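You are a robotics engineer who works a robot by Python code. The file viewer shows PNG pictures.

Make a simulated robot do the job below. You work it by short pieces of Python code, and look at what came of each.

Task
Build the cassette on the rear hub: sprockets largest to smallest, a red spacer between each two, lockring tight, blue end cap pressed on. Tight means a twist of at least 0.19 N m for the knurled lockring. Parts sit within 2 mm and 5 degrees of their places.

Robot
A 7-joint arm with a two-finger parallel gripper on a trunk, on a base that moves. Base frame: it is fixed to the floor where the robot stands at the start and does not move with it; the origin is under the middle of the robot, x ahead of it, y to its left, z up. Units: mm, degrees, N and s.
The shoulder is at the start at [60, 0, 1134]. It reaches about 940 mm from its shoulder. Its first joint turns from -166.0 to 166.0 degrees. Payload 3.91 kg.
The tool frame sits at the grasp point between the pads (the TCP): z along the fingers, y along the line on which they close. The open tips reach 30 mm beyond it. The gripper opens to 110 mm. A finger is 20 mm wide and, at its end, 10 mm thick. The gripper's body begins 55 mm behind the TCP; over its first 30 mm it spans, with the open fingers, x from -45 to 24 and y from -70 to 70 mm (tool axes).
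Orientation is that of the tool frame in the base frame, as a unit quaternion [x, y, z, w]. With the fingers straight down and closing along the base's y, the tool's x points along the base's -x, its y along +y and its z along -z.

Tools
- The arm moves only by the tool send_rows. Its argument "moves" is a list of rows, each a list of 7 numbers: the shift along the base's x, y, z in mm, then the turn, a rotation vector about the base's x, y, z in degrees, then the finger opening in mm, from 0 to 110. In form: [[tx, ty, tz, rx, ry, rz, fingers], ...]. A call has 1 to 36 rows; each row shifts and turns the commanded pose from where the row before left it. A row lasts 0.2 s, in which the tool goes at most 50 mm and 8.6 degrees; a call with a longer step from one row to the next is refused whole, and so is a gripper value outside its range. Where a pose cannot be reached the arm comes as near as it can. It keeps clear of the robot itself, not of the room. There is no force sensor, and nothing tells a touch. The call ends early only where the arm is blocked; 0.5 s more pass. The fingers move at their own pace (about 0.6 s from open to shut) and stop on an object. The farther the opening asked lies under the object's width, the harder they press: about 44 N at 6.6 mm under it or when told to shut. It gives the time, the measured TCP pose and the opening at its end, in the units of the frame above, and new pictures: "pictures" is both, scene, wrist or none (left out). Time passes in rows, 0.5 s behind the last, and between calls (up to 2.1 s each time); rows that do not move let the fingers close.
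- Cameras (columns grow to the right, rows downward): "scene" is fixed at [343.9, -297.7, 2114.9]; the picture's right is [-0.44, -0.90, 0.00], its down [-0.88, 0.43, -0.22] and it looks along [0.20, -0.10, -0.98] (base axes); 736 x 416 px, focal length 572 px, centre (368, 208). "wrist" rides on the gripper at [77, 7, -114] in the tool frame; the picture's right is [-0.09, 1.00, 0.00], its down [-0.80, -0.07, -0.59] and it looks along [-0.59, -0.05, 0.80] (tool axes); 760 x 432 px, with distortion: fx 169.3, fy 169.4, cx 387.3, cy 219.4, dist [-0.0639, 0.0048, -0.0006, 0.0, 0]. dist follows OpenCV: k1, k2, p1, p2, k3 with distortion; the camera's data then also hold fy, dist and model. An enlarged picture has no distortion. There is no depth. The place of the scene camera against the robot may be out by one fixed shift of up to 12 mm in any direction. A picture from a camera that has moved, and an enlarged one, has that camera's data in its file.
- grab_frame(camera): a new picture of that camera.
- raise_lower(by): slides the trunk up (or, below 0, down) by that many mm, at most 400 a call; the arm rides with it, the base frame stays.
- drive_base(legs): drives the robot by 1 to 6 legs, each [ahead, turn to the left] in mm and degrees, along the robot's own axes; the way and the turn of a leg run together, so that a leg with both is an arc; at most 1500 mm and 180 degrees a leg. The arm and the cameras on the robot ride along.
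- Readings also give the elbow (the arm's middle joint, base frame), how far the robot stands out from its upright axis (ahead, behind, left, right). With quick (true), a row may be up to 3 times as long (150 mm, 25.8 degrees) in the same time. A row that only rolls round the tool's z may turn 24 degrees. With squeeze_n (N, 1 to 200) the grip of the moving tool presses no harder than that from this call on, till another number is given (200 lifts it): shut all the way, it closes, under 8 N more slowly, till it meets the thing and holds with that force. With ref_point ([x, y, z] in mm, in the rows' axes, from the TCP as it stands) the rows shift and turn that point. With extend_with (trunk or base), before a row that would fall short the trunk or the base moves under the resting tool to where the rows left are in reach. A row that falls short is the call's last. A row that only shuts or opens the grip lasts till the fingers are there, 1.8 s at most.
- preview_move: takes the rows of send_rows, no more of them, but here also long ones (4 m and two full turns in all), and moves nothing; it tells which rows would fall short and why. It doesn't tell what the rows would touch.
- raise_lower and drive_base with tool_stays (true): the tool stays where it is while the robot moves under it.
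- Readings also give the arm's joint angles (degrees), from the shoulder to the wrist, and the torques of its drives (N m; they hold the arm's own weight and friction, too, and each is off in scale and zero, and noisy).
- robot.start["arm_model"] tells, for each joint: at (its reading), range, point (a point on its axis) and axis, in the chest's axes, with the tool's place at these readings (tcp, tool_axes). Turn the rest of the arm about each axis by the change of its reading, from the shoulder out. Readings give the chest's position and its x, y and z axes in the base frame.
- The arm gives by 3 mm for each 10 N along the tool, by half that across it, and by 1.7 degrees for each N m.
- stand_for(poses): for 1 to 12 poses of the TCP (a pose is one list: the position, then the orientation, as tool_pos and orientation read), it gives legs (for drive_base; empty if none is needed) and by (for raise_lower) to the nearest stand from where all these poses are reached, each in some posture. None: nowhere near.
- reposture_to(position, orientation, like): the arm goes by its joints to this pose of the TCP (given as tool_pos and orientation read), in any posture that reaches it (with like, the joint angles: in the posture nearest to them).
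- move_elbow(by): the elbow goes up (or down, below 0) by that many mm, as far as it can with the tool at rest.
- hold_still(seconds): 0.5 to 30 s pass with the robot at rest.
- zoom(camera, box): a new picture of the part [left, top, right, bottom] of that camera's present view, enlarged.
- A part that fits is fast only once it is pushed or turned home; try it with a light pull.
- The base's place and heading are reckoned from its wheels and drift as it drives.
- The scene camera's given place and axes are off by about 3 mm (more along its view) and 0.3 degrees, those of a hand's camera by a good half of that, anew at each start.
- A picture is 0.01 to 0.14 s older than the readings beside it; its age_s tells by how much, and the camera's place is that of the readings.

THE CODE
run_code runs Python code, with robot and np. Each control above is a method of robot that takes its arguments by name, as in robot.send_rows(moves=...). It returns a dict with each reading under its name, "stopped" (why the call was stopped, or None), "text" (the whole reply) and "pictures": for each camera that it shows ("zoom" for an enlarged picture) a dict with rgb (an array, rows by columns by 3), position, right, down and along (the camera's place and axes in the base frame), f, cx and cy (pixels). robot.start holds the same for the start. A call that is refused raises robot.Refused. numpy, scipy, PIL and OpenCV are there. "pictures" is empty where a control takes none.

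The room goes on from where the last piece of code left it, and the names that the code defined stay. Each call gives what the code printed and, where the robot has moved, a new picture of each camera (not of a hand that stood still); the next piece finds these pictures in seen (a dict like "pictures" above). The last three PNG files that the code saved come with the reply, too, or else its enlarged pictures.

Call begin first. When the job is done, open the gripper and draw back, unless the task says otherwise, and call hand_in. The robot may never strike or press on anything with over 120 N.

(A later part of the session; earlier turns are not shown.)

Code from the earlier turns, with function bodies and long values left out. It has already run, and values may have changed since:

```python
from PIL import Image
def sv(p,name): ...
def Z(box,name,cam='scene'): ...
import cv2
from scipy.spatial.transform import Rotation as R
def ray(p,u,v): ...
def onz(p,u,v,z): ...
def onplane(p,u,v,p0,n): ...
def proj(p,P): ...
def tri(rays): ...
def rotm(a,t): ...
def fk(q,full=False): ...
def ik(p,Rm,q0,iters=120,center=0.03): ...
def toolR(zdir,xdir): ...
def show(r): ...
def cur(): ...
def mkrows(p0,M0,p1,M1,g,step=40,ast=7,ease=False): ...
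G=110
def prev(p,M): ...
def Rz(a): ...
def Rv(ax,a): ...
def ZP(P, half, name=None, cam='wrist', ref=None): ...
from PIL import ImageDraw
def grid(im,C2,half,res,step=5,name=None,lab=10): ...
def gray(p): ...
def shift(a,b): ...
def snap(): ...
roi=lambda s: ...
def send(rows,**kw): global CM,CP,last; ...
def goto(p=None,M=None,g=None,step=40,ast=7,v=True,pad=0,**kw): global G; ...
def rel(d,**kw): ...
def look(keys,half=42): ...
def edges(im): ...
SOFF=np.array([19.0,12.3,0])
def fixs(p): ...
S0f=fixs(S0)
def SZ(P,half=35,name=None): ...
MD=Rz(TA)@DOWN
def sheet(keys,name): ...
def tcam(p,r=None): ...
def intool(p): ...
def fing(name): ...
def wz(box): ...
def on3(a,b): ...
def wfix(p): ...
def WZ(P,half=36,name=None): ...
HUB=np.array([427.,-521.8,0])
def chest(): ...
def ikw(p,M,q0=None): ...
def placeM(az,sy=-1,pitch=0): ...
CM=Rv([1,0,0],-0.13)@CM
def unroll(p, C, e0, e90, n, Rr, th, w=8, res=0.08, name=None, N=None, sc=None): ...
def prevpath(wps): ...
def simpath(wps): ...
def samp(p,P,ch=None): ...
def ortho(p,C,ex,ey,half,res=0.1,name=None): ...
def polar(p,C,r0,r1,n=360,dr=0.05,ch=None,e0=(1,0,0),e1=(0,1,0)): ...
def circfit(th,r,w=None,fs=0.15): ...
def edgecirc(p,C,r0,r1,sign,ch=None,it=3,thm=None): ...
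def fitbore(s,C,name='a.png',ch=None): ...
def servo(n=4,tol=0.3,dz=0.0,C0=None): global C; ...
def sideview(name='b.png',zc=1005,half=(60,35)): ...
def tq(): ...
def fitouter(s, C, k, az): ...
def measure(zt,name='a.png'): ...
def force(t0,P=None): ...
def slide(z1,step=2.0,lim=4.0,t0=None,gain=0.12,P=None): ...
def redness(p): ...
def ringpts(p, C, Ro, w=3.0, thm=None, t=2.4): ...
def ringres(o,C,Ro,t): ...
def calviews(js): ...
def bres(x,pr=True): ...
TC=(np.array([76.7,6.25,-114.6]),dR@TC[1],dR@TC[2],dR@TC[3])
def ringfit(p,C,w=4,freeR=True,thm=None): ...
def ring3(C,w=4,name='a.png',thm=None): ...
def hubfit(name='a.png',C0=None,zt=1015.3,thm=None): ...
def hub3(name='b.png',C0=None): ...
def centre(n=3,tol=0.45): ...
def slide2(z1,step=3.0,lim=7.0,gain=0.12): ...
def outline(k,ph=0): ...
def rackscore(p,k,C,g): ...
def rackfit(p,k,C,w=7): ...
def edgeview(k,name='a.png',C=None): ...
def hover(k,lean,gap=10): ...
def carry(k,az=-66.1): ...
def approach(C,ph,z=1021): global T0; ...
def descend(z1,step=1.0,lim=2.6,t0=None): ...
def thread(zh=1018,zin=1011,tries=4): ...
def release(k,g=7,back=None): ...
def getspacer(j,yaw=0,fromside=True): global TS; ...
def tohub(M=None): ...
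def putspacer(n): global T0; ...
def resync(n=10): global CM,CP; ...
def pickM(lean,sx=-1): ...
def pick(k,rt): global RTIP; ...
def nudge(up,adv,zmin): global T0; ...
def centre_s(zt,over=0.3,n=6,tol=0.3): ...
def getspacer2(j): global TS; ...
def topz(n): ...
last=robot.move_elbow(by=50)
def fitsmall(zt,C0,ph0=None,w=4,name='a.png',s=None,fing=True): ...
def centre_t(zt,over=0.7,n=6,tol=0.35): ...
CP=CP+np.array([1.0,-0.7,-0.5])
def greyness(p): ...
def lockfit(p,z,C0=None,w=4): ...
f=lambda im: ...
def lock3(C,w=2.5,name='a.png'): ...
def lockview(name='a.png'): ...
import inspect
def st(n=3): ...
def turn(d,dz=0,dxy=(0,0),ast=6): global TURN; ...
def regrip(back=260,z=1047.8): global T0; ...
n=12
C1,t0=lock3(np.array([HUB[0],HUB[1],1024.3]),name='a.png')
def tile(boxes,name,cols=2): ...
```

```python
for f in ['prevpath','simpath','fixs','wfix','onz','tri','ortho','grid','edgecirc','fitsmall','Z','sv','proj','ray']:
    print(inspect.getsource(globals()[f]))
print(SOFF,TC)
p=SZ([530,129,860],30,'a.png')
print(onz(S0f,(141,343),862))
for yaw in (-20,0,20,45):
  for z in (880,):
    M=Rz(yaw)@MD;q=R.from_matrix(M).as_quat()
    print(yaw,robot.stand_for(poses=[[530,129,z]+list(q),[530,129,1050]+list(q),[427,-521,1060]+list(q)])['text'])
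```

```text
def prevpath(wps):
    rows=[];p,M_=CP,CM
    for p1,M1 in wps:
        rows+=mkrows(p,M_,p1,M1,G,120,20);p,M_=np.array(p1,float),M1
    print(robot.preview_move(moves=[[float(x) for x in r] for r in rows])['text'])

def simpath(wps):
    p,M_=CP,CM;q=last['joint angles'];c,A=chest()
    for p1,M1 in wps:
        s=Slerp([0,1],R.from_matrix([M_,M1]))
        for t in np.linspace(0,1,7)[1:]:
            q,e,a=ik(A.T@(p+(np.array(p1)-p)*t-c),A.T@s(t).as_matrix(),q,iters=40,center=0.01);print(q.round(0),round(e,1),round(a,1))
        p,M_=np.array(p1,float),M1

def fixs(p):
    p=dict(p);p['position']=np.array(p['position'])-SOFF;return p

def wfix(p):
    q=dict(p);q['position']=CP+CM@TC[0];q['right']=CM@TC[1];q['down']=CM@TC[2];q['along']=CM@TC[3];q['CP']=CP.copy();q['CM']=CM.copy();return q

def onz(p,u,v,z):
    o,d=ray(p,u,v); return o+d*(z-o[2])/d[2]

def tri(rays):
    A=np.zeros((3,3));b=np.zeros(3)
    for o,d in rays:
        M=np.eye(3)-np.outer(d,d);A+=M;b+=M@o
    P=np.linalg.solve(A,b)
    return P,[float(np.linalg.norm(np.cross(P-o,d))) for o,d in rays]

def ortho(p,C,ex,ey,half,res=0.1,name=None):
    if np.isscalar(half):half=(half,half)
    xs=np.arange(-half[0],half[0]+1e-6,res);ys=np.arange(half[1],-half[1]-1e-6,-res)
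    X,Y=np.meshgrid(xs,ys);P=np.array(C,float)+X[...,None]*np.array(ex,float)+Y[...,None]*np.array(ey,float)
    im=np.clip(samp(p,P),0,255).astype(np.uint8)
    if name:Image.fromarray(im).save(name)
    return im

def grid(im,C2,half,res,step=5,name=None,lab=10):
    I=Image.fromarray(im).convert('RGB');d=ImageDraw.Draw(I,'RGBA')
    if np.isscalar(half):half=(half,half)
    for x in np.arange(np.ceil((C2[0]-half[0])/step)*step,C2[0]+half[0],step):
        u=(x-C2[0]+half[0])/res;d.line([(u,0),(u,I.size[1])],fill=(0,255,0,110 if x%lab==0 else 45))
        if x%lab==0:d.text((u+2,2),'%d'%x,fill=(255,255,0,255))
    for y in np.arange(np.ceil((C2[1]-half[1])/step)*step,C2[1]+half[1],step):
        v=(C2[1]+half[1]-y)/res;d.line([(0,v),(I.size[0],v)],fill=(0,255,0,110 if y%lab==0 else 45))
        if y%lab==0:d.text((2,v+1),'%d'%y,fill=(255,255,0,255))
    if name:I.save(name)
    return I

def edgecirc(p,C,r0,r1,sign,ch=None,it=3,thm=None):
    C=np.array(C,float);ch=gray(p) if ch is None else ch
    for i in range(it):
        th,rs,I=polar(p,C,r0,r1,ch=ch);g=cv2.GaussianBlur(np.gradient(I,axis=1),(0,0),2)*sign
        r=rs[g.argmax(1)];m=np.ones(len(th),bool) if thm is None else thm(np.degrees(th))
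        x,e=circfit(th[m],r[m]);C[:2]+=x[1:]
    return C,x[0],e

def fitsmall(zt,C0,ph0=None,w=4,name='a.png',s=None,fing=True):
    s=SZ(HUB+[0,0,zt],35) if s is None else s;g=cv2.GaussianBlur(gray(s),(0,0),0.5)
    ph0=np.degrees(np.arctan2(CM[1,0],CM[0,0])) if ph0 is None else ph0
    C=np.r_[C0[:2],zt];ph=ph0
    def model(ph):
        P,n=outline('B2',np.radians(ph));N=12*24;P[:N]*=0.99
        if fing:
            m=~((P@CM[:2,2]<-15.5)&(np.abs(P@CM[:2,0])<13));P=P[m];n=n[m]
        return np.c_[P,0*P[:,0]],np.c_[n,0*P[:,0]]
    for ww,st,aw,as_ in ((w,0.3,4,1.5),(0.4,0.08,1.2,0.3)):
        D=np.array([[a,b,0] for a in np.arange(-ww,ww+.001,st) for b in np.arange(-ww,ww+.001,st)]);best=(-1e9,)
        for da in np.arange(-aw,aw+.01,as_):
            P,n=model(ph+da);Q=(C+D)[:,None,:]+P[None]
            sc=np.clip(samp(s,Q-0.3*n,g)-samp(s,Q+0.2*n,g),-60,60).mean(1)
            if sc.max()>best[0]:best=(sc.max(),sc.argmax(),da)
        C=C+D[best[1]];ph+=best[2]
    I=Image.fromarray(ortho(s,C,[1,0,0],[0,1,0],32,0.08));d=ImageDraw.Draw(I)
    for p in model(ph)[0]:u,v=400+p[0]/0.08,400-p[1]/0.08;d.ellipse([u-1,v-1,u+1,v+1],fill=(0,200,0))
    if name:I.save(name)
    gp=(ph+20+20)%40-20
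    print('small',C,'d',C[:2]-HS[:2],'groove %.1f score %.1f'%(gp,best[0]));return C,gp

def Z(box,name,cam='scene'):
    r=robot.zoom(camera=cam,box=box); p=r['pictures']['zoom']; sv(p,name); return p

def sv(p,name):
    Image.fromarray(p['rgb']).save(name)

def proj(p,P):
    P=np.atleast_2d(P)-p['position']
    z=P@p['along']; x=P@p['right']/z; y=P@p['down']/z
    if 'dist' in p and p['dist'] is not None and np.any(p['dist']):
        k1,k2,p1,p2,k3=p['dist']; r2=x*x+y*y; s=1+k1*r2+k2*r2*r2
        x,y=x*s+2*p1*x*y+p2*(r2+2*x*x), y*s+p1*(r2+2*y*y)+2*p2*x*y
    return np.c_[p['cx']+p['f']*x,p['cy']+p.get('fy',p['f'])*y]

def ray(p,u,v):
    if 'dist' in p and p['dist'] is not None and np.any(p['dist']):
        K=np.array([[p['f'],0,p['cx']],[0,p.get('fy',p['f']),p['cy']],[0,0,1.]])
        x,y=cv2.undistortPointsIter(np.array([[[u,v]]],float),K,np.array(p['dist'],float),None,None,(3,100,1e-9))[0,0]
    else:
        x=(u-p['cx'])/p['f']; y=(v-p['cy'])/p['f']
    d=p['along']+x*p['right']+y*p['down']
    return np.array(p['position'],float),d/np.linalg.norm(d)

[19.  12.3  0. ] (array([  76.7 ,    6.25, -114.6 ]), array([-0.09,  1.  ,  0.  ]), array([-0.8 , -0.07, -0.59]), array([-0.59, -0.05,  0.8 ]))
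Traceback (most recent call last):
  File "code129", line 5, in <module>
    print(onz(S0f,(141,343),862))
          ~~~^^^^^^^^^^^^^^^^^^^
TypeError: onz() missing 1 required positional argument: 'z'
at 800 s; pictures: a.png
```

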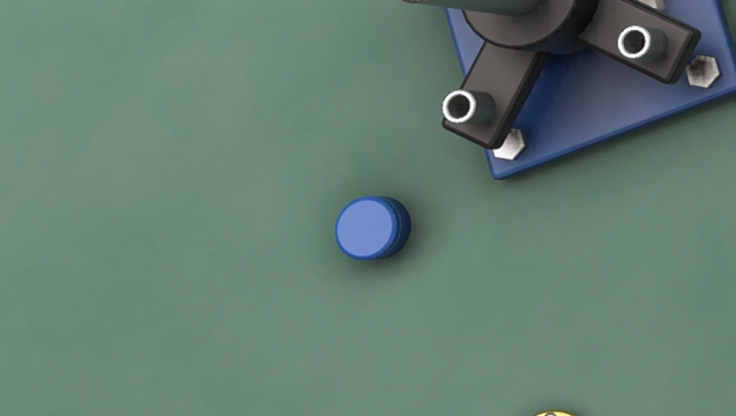

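```python
ps=p
print('cap top',onz(ps,367,228.5,861),'edges',onz(ps,336,228,861),onz(ps,398,228,861),'base right',onz(ps,411,226,846))
for z in (880,950,1000,1040):print('spindle tip',z,onz(S0f,20+497/4,208+394/4,z),'base',onz(S0f,20+575/4,208+402/4,880))
w=wfix(seen['wrist'])
P,r=tri([ray(w,714,108),ray(ps,367,228.5)]);print('cap tri',P,r)
for yaw in (-20,20,45):
    M=Rz(yaw)@MD;q=R.from_matrix(M).as_quat()
    r=robot.stand_for(poses=[[530,129,880]+[float(x) for x in q],[530,129,1080]+[float(x) for x in q],[427,-521,1060]+[float(x) for x in q]]);print(yaw,r['text'] if r else r)
prevpath([(CP+[0,0,70],CM),([450,-200,1160],Rz(0)@MD),([490,129,1120],Rz(-20)@MD),([530,129,885],Rz(-20)@MD)])
```

```text
cap top [524.18 131.19 861.  ] edges [528.5  139.72 861.  ] [520.14 122.56 861.  ] base right [521.27 123.87 846.  ]
spindle tip 880 [591.63  90.8  880.  ] base [569.5   54.96 880.  ]
spindle tip 950 [576.51  68.09 950.  ] base [569.5   54.96 880.  ]
spindle tip 1000 [ 565.71   51.86 1000.  ] base [569.5   54.96 880.  ]
spindle tip 1040 [ 557.07   38.87 1040.  ] base [569.5   54.96 880.  ]
cap tri [527.05 133.63 853.12] [1.6529711540991805, 1.652971154099323]
-20 legs: [[0.0, 63.4], [167.7, 0.0], [0.0, -63.4]]
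by: 0.0
20 legs: [[0.0, 63.4], [167.7, 0.0], [0.0, -63.4]]
by: 0.0
45 legs: [[0.0, 63.4], [167.7, 0.0], [0.0, -63.4]]
by: 0.0
every row is in reach
at 800 s; pictures: scene, wrist
```

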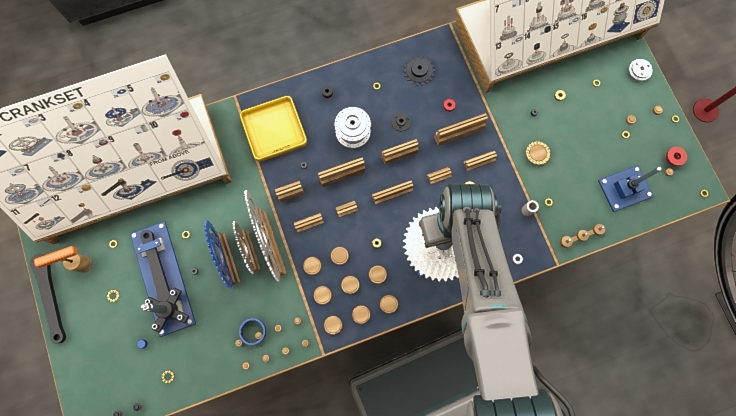

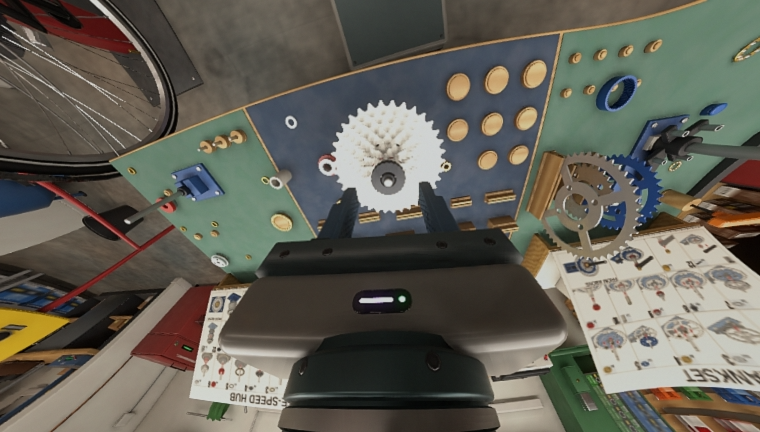

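```python
MC=Rz(-55)@MD
wps=[(CP+[0,0,80],CM),([420,-200,1167],Rz(-30)@MD),([480,120,1120],MC),([524,131,1040],MC),([524,131,880],MC)]
simpath(wps)
prevpath(wps)
```

```text
[-16.  13. -34. 118.  10.  51. -14.] 0.0 0.0
[-17.  12. -34. 117.   9.  53. -13.] 0.0 0.0
[-17.  11. -34. 116.   8.  55. -12.] 0.0 0.0
[-17.  10. -34. 115.   7.  57. -11.] 0.0 0.0
[-18.   9. -35. 113.   6.  59. -10.] 0.0 0.0
[-18.   8. -35. 112.   5.  61. -10.] 0.0 0.0
[-24.   6. -32. 114.   3.  61.   3.] 0.0 0.0
[-29.   4. -29. 116.   2.  61.  16.] 0.0 0.0
[-34.   4. -26. 115.   2.  61.  28.] 0.0 0.0
[-38.   5. -23. 114.   2.  61.  39.] 0.0 0.0
[-42.   8. -20. 111.   3.  61.  50.] 0.0 0.0
[-46.  11. -17. 108.   4.  62.  60.] 0.0 0.0
[-49.  16. -16. 102.   5.  63.  68.] 0.0 0.0
[-52.  22. -15.  94.   6.  65.  76.] 0.0 0.0
[-55.  29. -15.  85.   8.  67.  83.] 0.0 0.0
[-57.  36. -15.  75.   9.  71.  90.] 0.0 0.0
[-58.  44. -15.  61.  11.  76.  98.] 0.0 0.0
[-58.  55. -15.  41.  13.  85. 105.] 0.0 0.0
[-58.  57. -15.  40.  13.  84. 105.] 0.0 0.0
[-57.  59. -16.  38.  13.  84. 105.] 0.0 0.0
[-56.  61. -16.  36.  14.  84. 105.] 0.0 0.0
[-56.  64. -16.  33.  14.  84. 104.] 0.0 0.0
[-55.  66. -15.  29.  14.  85. 104.] 0.0 0.0
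[-54.  70. -15.  25.  14.  86. 105.] 0.0 0.0
[-54.  70. -15.  29.  15.  82. 104.] 0.0 0.0
[-55.  71. -15.  32.  15.  79. 104.] 0.0 0.0
[-55.  72. -15.  33.  15.  76. 104.] 0.0 0.0
[-55.  74. -15.  34.  16.  73. 103.] 0.0 0.0
[-55.  76. -15.  33.  16.  72. 103.] 0.0 0.0
[-55.  79. -16.  32.  16.  70. 103.] 0.0 0.0
every row is in reach
at 800 s; pictures: scene, wrist
```

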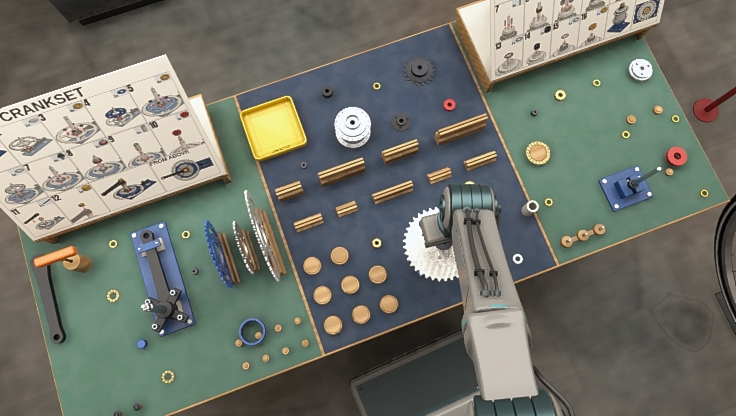

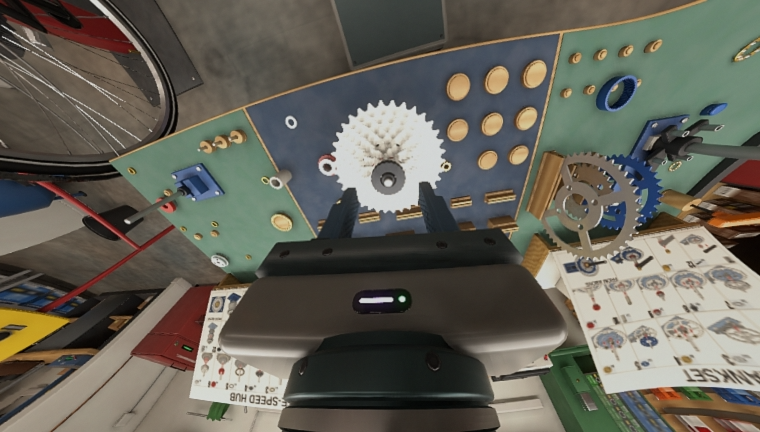

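```python
goto(CP+[0,0,70],g=40,v=False)
goto([400,-200,1150],Rz(-30)@MD,v=False)
goto([450,130,1100],MC)
goto([505,140,1010],MC,step=25,pad=2)
p=WZ(np.array([524,131,861.]),40,'a.png');print(last['text'])
```

```text
at [ 448.4  129.7 1097.8] err [-1.6 -0.3 -2.2] ang [0.02 0.26 0.14] g 40.0 q [-61.3, 52.2, -14.4, 50.7, 11.7, 78.3, 107.0] t 805.6
at [ 505.9  137.6 1010.3] err [ 0.9 -2.4  0.3] ang [0.21 0.14 0.14] g 40.0 q [-55.9, 67.4, -13.3, 34.4, 12.7, 79.0, 105.3] t 807.1
time: 807.1
tool_pos: [505.9, 137.6, 1010.3]
orientation: [0.501, 0.865, 0.001, -0.002]
grip_width: 40.0
joint angles: [-55.9, 67.4, -13.3, 34.4, 12.7, 79.0, 105.3]
joint torques: [-0.31, -26.85, -0.71, -7.72, -0.03, -0.13, -0.03]
elbow: [264.6, -113.4, 1243.9]
joints allow a turn about the tool's z of: [70.0, -290.0]
trunk travel left (down, up): [-579.0, 31.0]
robot x, y, heading: [-21.3, -400.5, -3.1]
stands out: [559.0, 255.0, 660.0, 258.0]
chest position: [-23.3, -396.1, 1135.1]
chest axes: [[0.9985, -0.0547, 0.0001], [0.0547, 0.9985, -0.0001], [-0.0001, 0.0001, 1.0]]
at 807 s; pictures: scene, wrist, a.png
```

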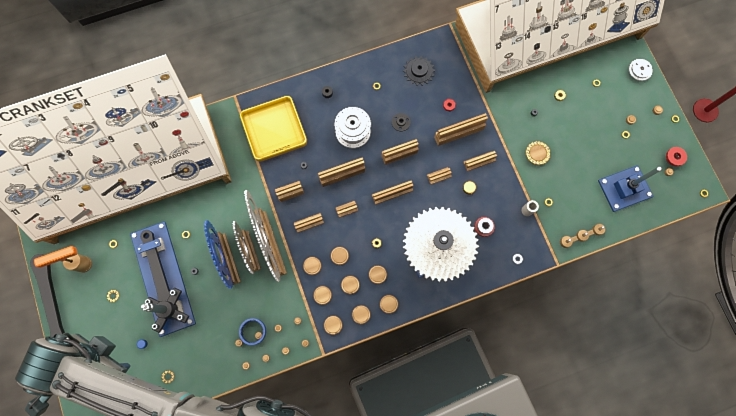

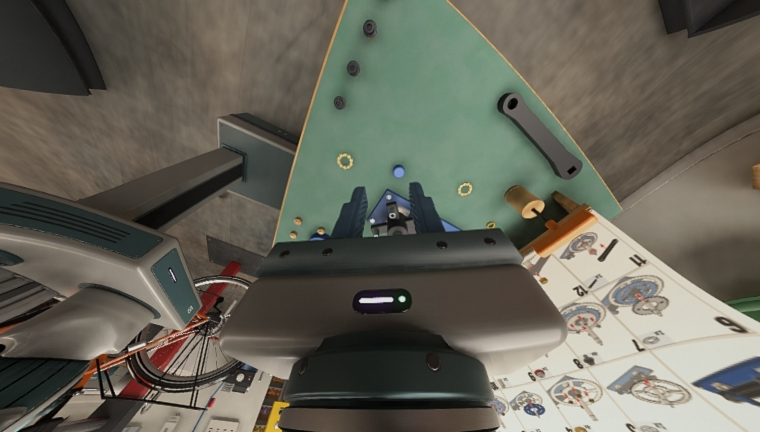

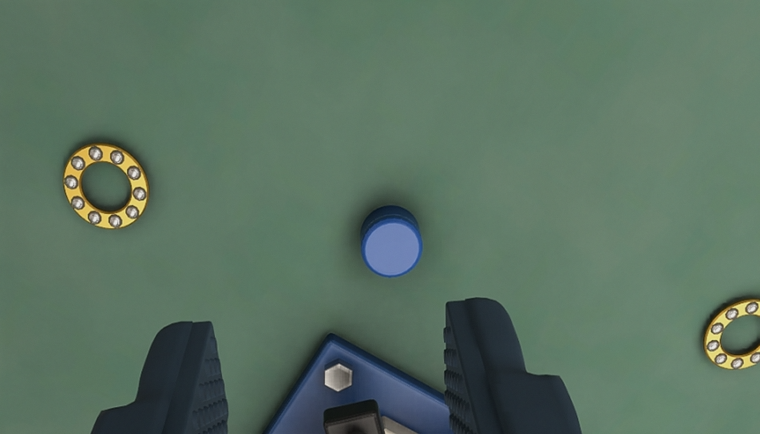

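```python
def capface(p,C,z,name=None,half=16):
    C=np.r_[C[:2],z];im=ortho(p,C,[1,0,0],[0,1,0],half,0.05).astype(float)
    b=im[...,2];r=im[...,0]
    n=im.shape[0]//2
    blue=(b-r>25)&(b>im[...,1]+15)
    thr=np.percentile(r[blue],75)*0.72
    m=(blue&(r>thr)).astype(np.uint8);m=cv2.morphologyEx(m,cv2.MORPH_OPEN,np.ones((9,9),np.uint8))
    cs,_=cv2.findContours(m,cv2.RETR_EXTERNAL,cv2.CHAIN_APPROX_NONE);c=max(cs,key=cv2.contourArea)
    (u,v),(a1,a2),an=cv2.fitEllipse(c)
    C1=C+np.array([(u-n)*0.05,-(v-n)*0.05,0])
    if name:
        I=im.astype(np.uint8).copy();cv2.ellipse(I,((u,v),(a1,a2),an),(255,0,0),1);Image.fromarray(I).save(name)
    return C1,a1*0.05,a2*0.05
def rr(p,P):
    d=P-p['position'];return p['position'],d/np.linalg.norm(d)
c1=capface(p,np.array([524,131]),861,'a.png');print(c1);w1=p
s=SZ([524,131,860],30);cs_=capface(s,np.array([524,131]),861);print(cs_)
print(tri([rr(w1,c1[0]),rr(s,cs_[0])]))
SH=SZ(HUB+[0,0,1020],35,'c.png')
goto([515,137,930],MC,step=20,pad=2)
w2=WZ(np.array([524,131,861.]),36,'b.png');c2=capface(w2,c1[0],861,'a.png');print(c2)
print(tri([rr(w1,c1[0]),rr(w2,c2[0])]),tri([rr(s,cs_[0]),rr(w2,c2[0])]))
```

```text
(array([531.76, 125.59, 861.  ]), 16.32948455810547, 16.546200561523438)
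(array([524.57, 131.69, 861.  ]), 16.636480712890627, 16.86761016845703)
(array([526.22, 128.68, 871.04]), [3.2249597836634973, 3.2249597836635253])
at [516.2 135.8 929.1] err [ 1.2 -1.2 -0.9] ang [0.21 0.14 0.14] g 40.0 q [-54.9, 74.1, -12.7, 34.1, 13.0, 72.7, 104.5] t 808.7
(array([531.7 , 124.18, 861.  ]), 16.402769470214846, 16.614094543457032)
(array([529.32, 128.65, 870.79]), [0.2521555908598405, 0.25215559085972933]) (array([525.9 , 128.67, 871.28]), [2.965324640063952, 2.9653246400638587])
at 809 s; pictures: scene, wrist, c.png, b.png, a.png
```

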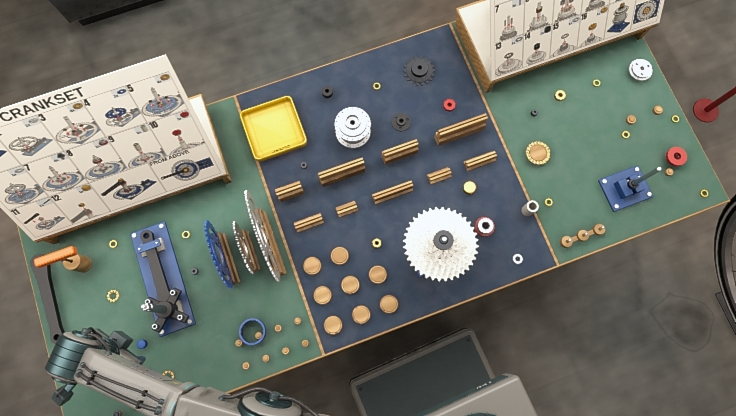

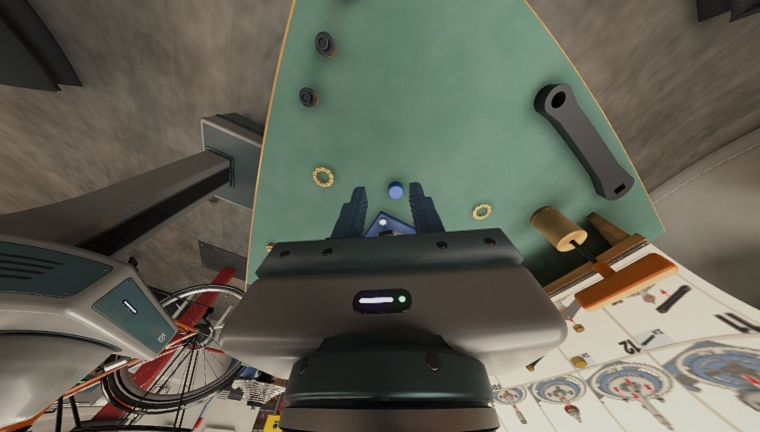

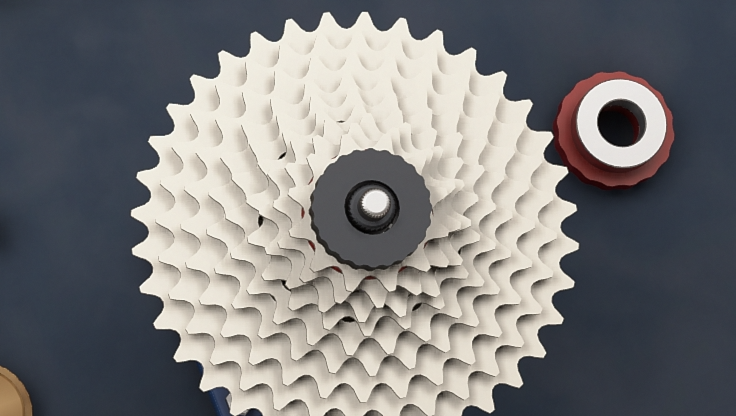

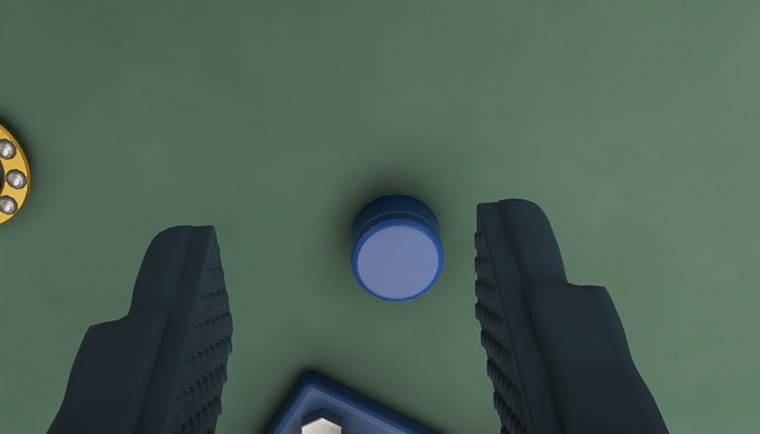

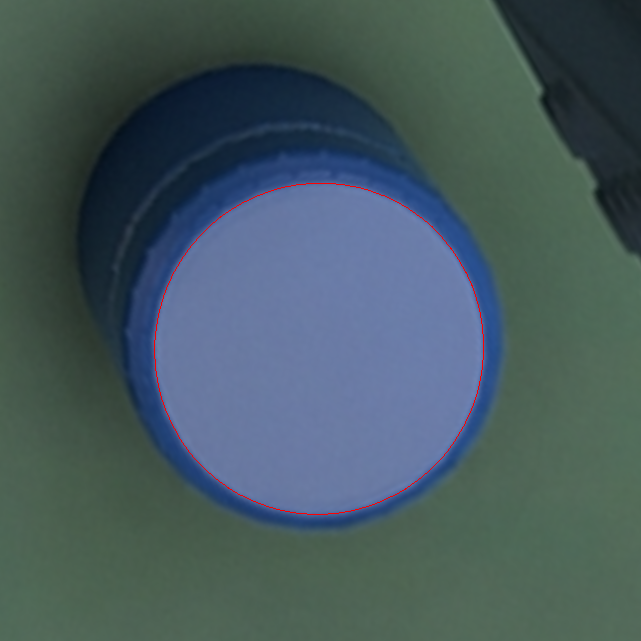

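```python
goto([531.4,124.6,930],MC,step=20,pad=1)
w3=WZ(np.array([531.6,124.4,859.]),36);c3=capface(w3,np.array([531.6,124.4]),859);print(c3)
goto([531.4,124.6,899],MC,step=12,pad=2)
w4=WZ(np.array([531.6,124.4,859.]),36,'b.png');c4=capface(w4,np.array([531.6,124.4]),859,'a.png');print(c4, CM.T@(c4[0]-CP))
print(tri([rr(w1,c1[0]),rr(w2,c2[0]),rr(w3,c3[0]),rr(w4,c4[0])]))
print(last['text'])
```

```text
at [532.7 123.1 929.7] err [ 1.3 -1.5 -0.3] ang [0.21 0.14 0.14] g 40.0 q [-53.1, 74.6, -12.7, 32.7, 12.9, 73.5, 103.0] t 809.5
(array([531.52, 124.18, 859.  ]), 16.4864013671875, 16.7240478515625)
at [532.8 124.2 898.4] err [ 1.4 -0.4 -0.6] ang [0.21 0.14 0.14] g 40.0 q [-53.0, 77.5, -12.5, 31.9, 13.0, 71.4, 103.1] t 810.7
(array([532.16, 123.19, 859.  ]), 16.402937316894533, 16.854212951660156) [-1.6  -0.04 40.  ]
(array([529.52, 128.46, 870.35]), [0.17969534499950476, 0.3374450245629553, 0.010207788829606297, 0.1872596524241829])
time: 810.7
tool_pos: [532.8, 124.2, 898.4]
orientation: [0.501, 0.865, 0.001, -0.002]
grip_width: 40.0
joint angles: [-53.0, 77.5, -12.5, 31.9, 13.0, 71.4, 103.1]
joint torques: [0.25, -27.5, -0.75, -7.91, -0.05, -0.13, -0.04]
elbow: [287.7, -115.6, 1181.3]
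joints allow a turn about the tool's z of: [70.0, -290.0]
trunk travel left (down, up): [-579.0, 31.0]
robot x, y, heading: [-21.3, -400.5, -3.1]
stands out: [586.0, 255.0, 647.0, 258.0]
chest position: [-23.0, -395.8, 1135.1]
chest axes: [[0.9985, -0.0547, -0.0002], [0.0547, 0.9985, -0.0005], [0.0002, 0.0005, 1.0]]
at 811 s; pictures: scene, wrist, b.png, a.png
```

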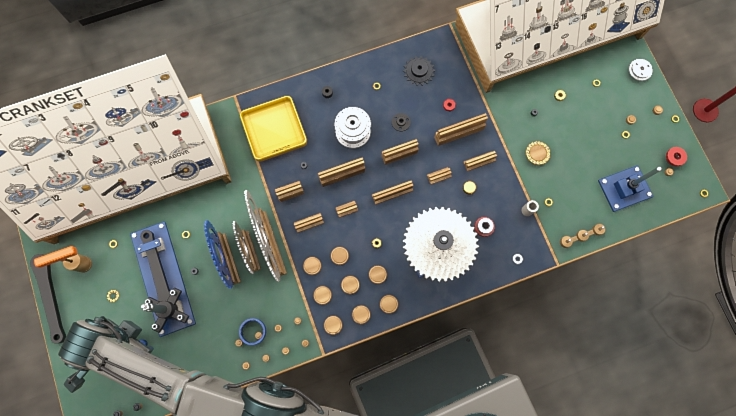

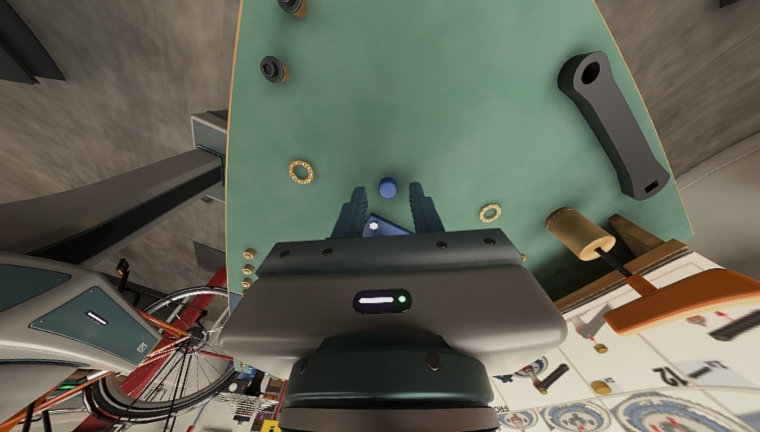

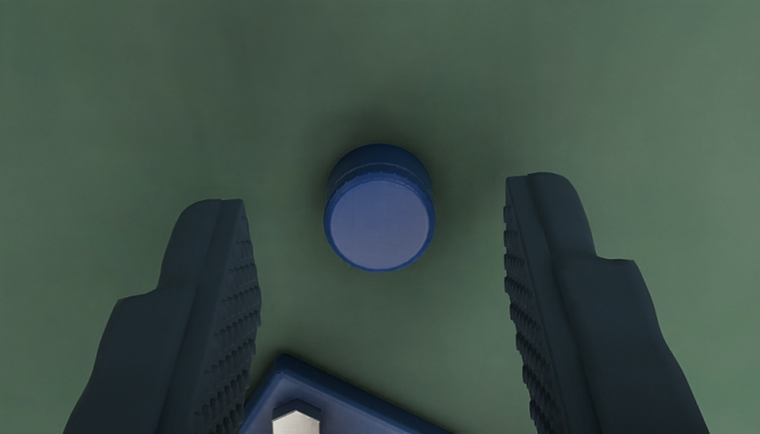

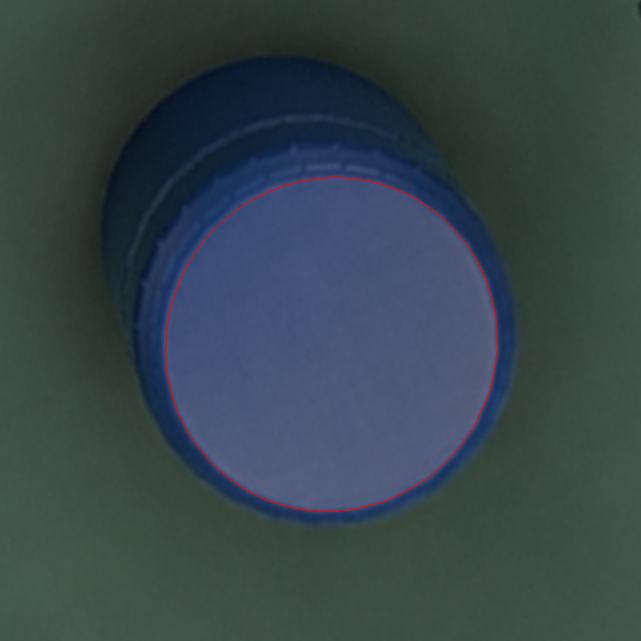

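```python
goto(g=30,pad=1,v=False)
goto([531.4,124.6,886],MC,step=6,pad=1)
T0=tq()
for z in (883,881,880):
    goto([531.4,124.6,z],MC,v=False);print(z,cur()[0]-CP,force(T0,CP+[0,0,-30]))
w5=WZ(np.array([531.6,124.4,859.]),36,'b.png');c5=capface(w5,np.array([531.6,124.4]),859,'a.png');print(c5, CM.T@(c5[0]-CP))
```

```text
at [531.7 123.8 886.8] err [ 0.3 -0.8  0.8] ang [0.21 0.14 0.3 ] g 30.2 q [-53.0, 78.5, -12.4, 31.8, 13.0, 70.5, 103.1] t 813.3
883 [-0.2 -1.9 -0.7] [-0.06 -0.47 -0.43]
881 [ 0.8 -1.5  0.7] [ 0.04 -0.82  0.14]
880 [ 0.1 -0.3 -0.8] [-0.51 -0.69  0.52]
(array([533.13, 123.4 , 859.  ]), 14.801026916503908, 17.244969177246094) [-1.9   0.91 21.  ]
at 815 s; pictures: scene, wrist, b.png, a.png
```

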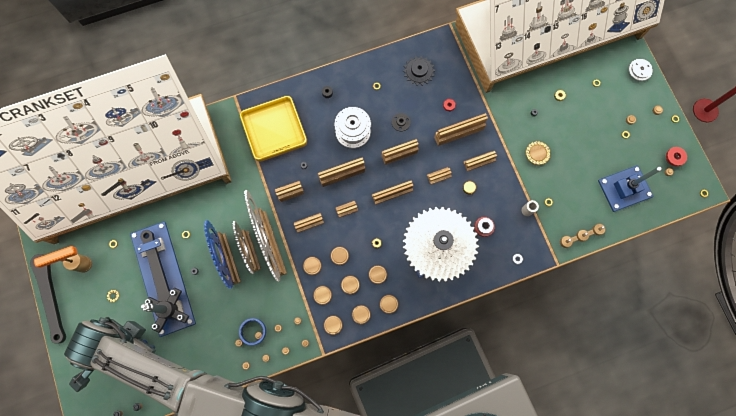

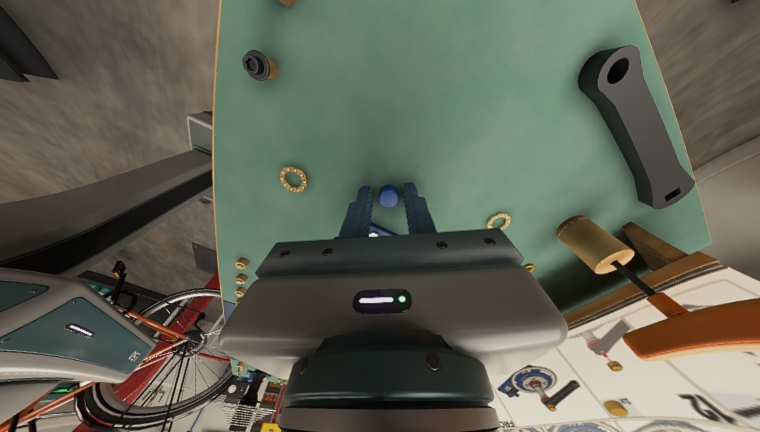

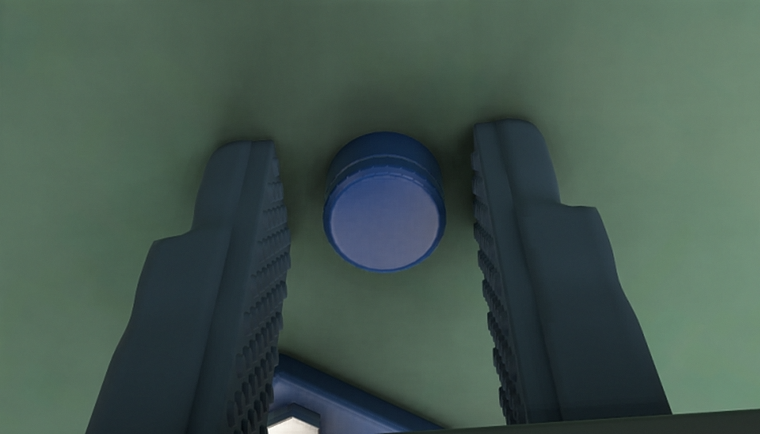

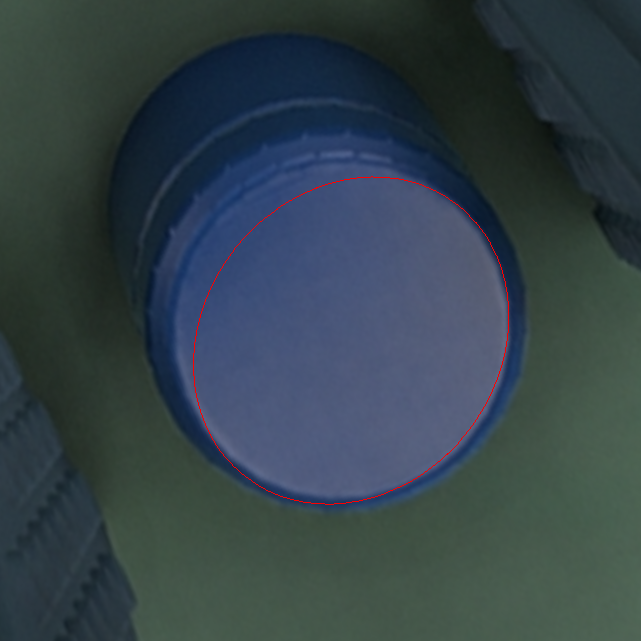

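```python
rel(CM[:,1]*0.4,v=False)
goto(g=0,squeeze_n=25,pad=6)
print(force(T0,CP+[0,0,-30]))
w6=WZ(CP+CM@[-1,0,21],30,'b.png')
rel([0,0,15],step=8,v=False)
goto([522,135,940],step=20,pad=1)
w7=WZ(CP+CM@[-1,0,21],30,'c.png')
ortho(w7,CP+CM@[-1,0,21],-CM[:,0],CM[:,1],16,0.05,'a.png');
```

```text
at [532.5 124.2 881.9] err [ 0.75 -0.6   1.9 ] ang [-0.14  0.21  0.14] g 18.3 q [-52.8, 79.8, -12.4, 30.1, 13.0, 71.0, 103.3] t 817.4
[-0.09 -0.99  0.35]
at [523.9 133.8 941.3] err [ 1.9 -1.2  1.3] ang [-0.1   0.06  0.3 ] g 18.3 q [-54.0, 74.7, -12.6, 30.7, 12.5, 75.4, 104.4] t 819.3
at 819 s; pictures: scene, wrist, b.png, c.png, a.png
```

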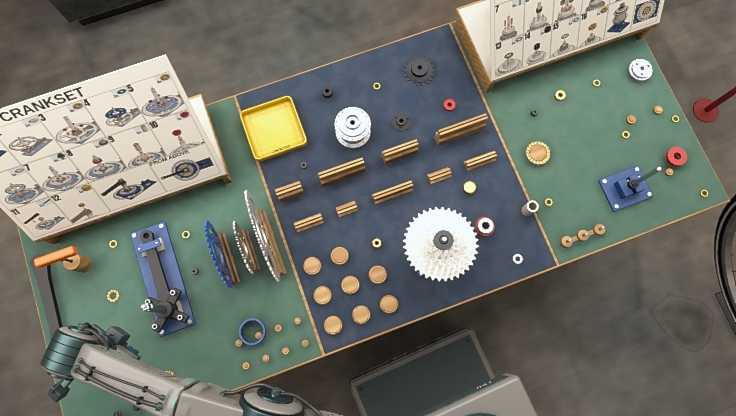

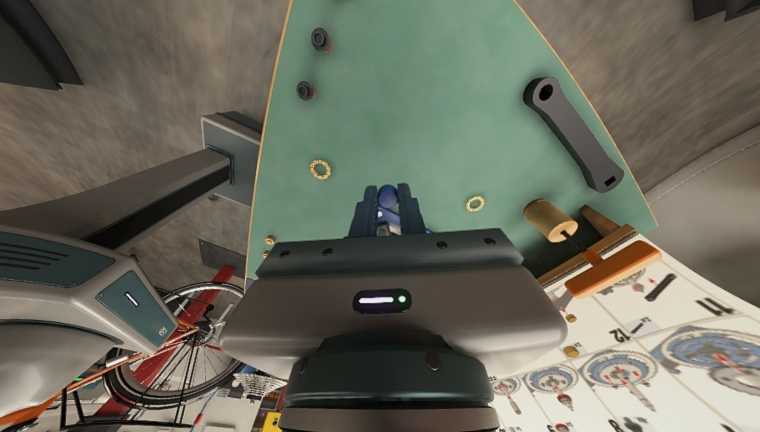

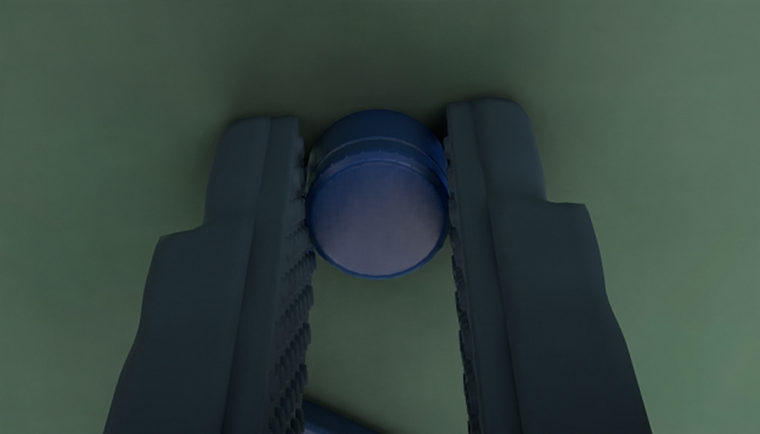

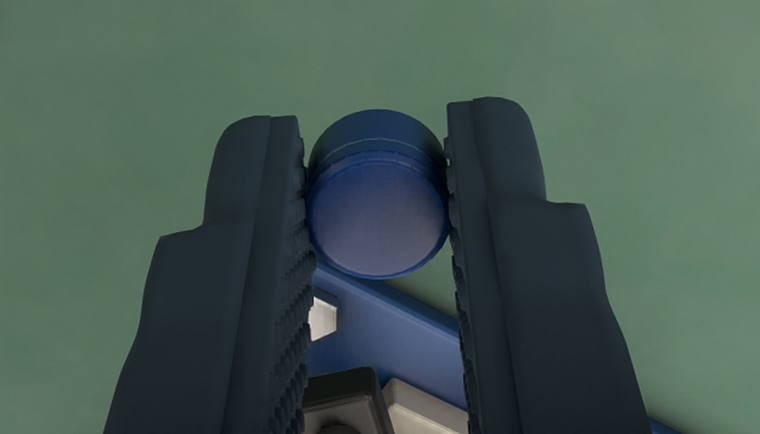

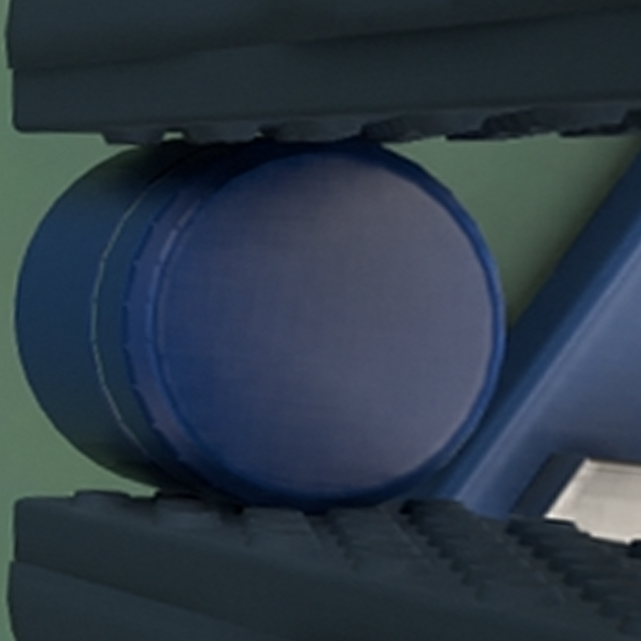

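```python
TS=np.array([-1.25,-0.15,21.])
goto([505,140,1010],MC,step=25,v=False)
goto([450,130,1100],MC,step=30,v=False)
goto([400,-200,1150],Rz(-30)@MD,v=False)
MH=Rz(0)@MD
goto([447,-520,1130],MH,v=False)
goto([447,-520,1078],MH,step=15,pad=2)
w8=WZ(HUB+[0,0,1030],36,'b.png')
im=ortho(w8,HUB+[0,0,1033],[1,0,0],[0,1,0],35,0.08);im=(255*(im/255.)**0.7).astype(np.uint8);grid(im,HUB[:2],35,0.08,name='a.png');print(last['text'])
```

```text
at [ 444.5 -522.3 1078.1] err [-2.5 -2.3  0.1] ang [-0.1   0.23  0.14] g 18.3 q [-13.1, 18.2, -30.9, 115.8, 12.0, 49.3, -22.3] t 827.5
time: 827.5
tool_pos: [444.5, -522.3, 1078.1]
orientation: [0.045, 0.999, -0.001, -0.002]
grip_width: 18.3
joint angles: [-13.1, 18.2, -30.9, 115.8, 12.0, 49.3, -22.3]
joint torques: [0.47, -12.76, -1.02, -6.7, -0.08, -0.14, 0.01]
elbow: [185.7, -395.3, 1484.4]
joints allow a turn about the tool's z of: [240.0, -160.0]
trunk travel left (down, up): [-579.0, 31.0]
robot x, y, heading: [-21.3, -400.5, -3.1]
stands out: [533.0, 255.0, 258.0, 258.0]
chest position: [-22.9, -399.0, 1133.1]
chest axes: [[0.9985, -0.0547, 0.0001], [0.0547, 0.9985, 0.0], [-0.0001, 0.0, 1.0]]
at 828 s; pictures: scene, wrist, b.png, a.png
```

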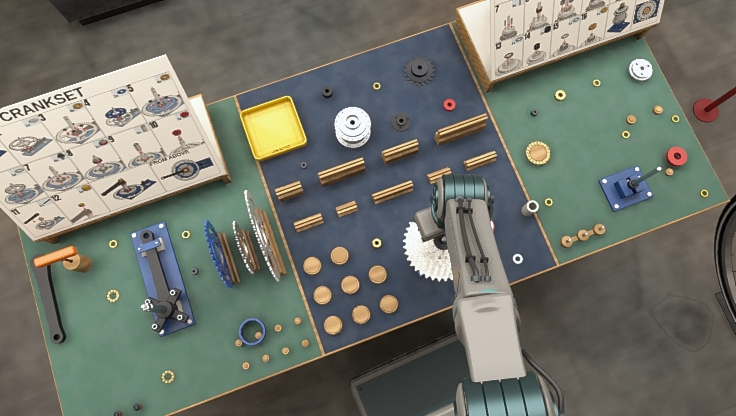

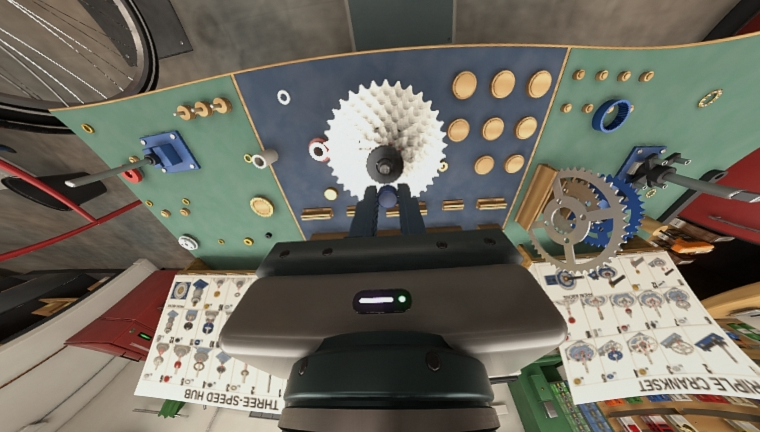

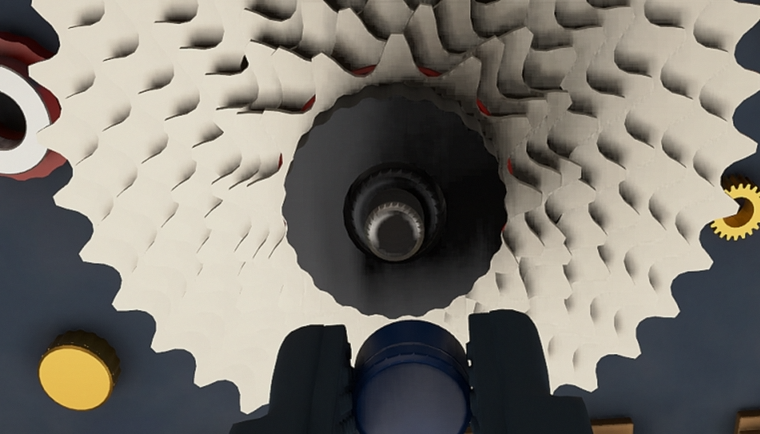

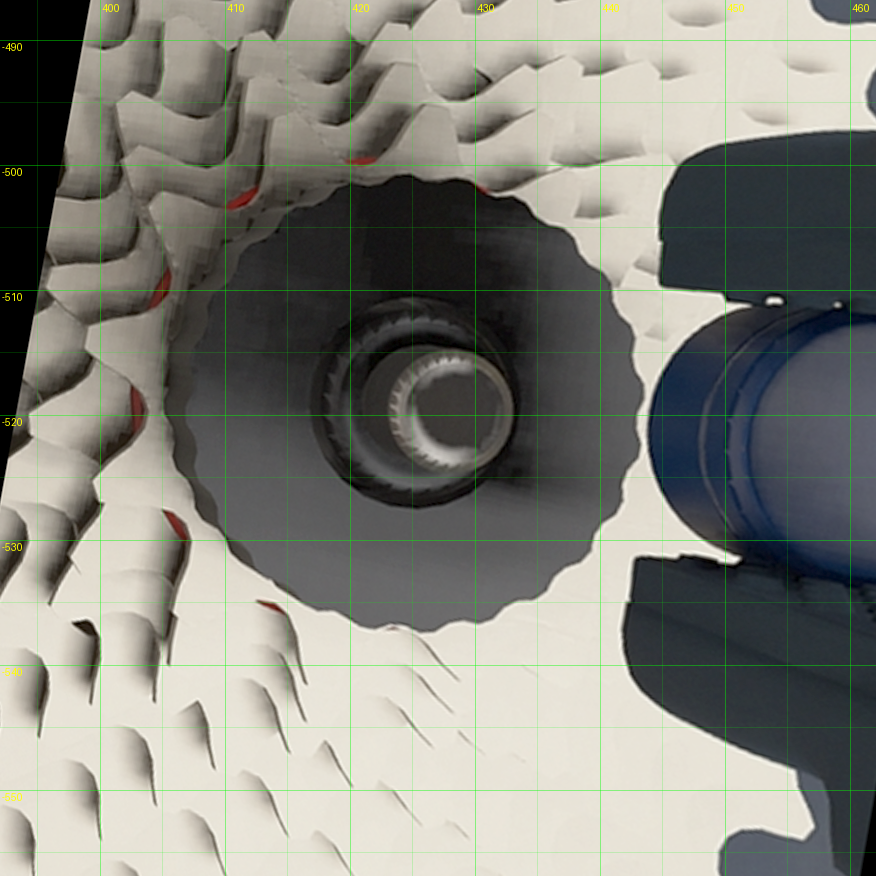

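```python
goto([428.0,-519.5,1078],MH,step=8,v=False)
goto([428.0,-519.5,1069.5],MH,step=5,pad=2)
def capview(name='a.png',zr=1022.0):
    p=WZ(CP+CM@[0,0,36],36)
    C=CP+CM@np.array([TS[0],TS[1],0]);C[2]=zr
    im=ortho(p,C,-CM[:,0],CM[:,1],30,0.075);I=Image.fromarray((255*(im/255.)**0.6).astype(np.uint8));d=ImageDraw.Draw(I)
    tt=np.linspace(0,2*np.pi,90)
    for z,r,col in ((zr,19.5,(0,255,0)),(CP[2]-34,9.5,(255,255,0)),(CP[2]-21,8.35,(255,0,0))):
        Q=np.c_[C[0]+r*np.cos(tt),C[1]+r*np.sin(tt),z+0*tt];o=p['position'];Q=o+(Q-o)*((C[2]-o[2])/(z-o[2]))
        d.line([(400+((q-C)@-CM[:,0])/0.075,400-((q-C)@CM[:,1])/0.075) for q in Q],fill=col)
    I.save(name);return p
w9=capview()
```

```text
at [ 428.7 -522.1 1070.1] err [ 0.7 -2.6  0.6] ang [-0.1   0.23  0.14] g 18.3 q [-12.9, 16.8, -30.9, 119.4, 11.6, 46.8, -22.8] t 829.4
at 829 s; pictures: scene, wrist, a.png
```

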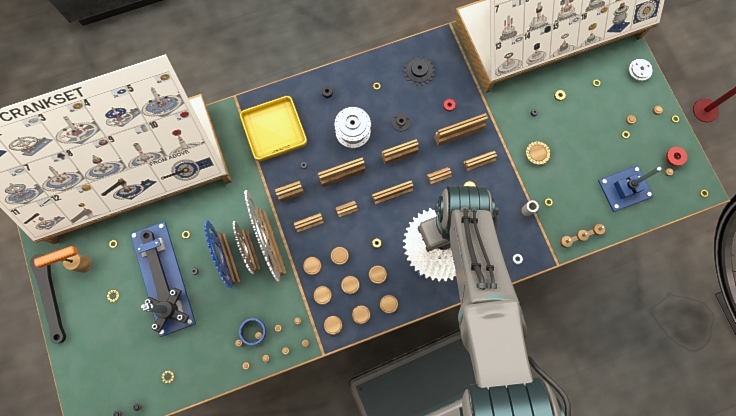

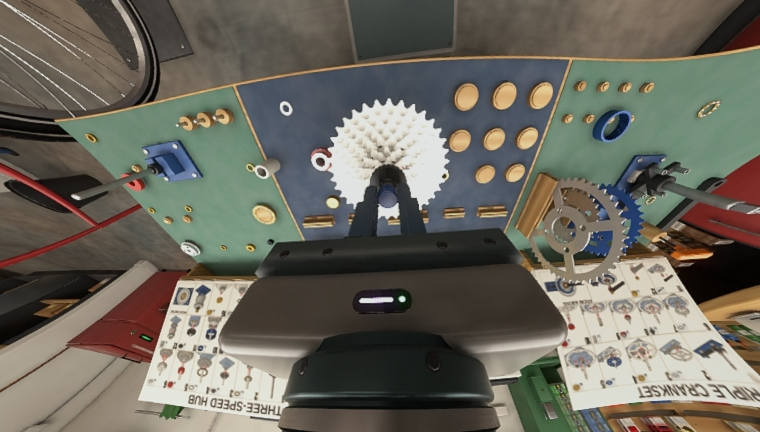

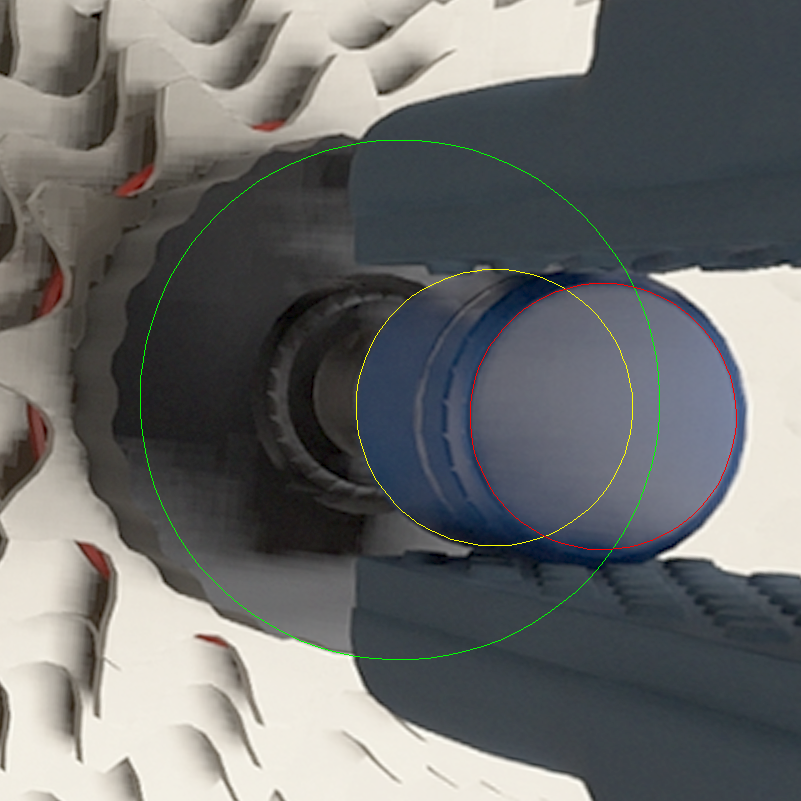

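```python
rel(-CM[:,0]*-1.8+CM[:,1]*0.45+[0,0,-1.0],pad=2)
w9=capview()
ts=[]
for i in range(4):
    send([[0]*6+[G]]);ts.append(tq())
T0=np.mean(ts,0);print(T0,CP)
```

```text
at [ 427.3 -520.8 1069.5] err [ 1.05 -1.91  1.  ] ang [-0.1   0.23  0.14] g 18.3 q [-13.1, 16.6, -30.9, 119.8, 11.5, 46.5, -22.7] t 830.1
[  0.21 -12.05  -0.94  -6.66  -0.05  -0.04   0.01] [ 426.25 -518.89 1068.5 ]
at 831 s; pictures: scene, wrist, a.png
```

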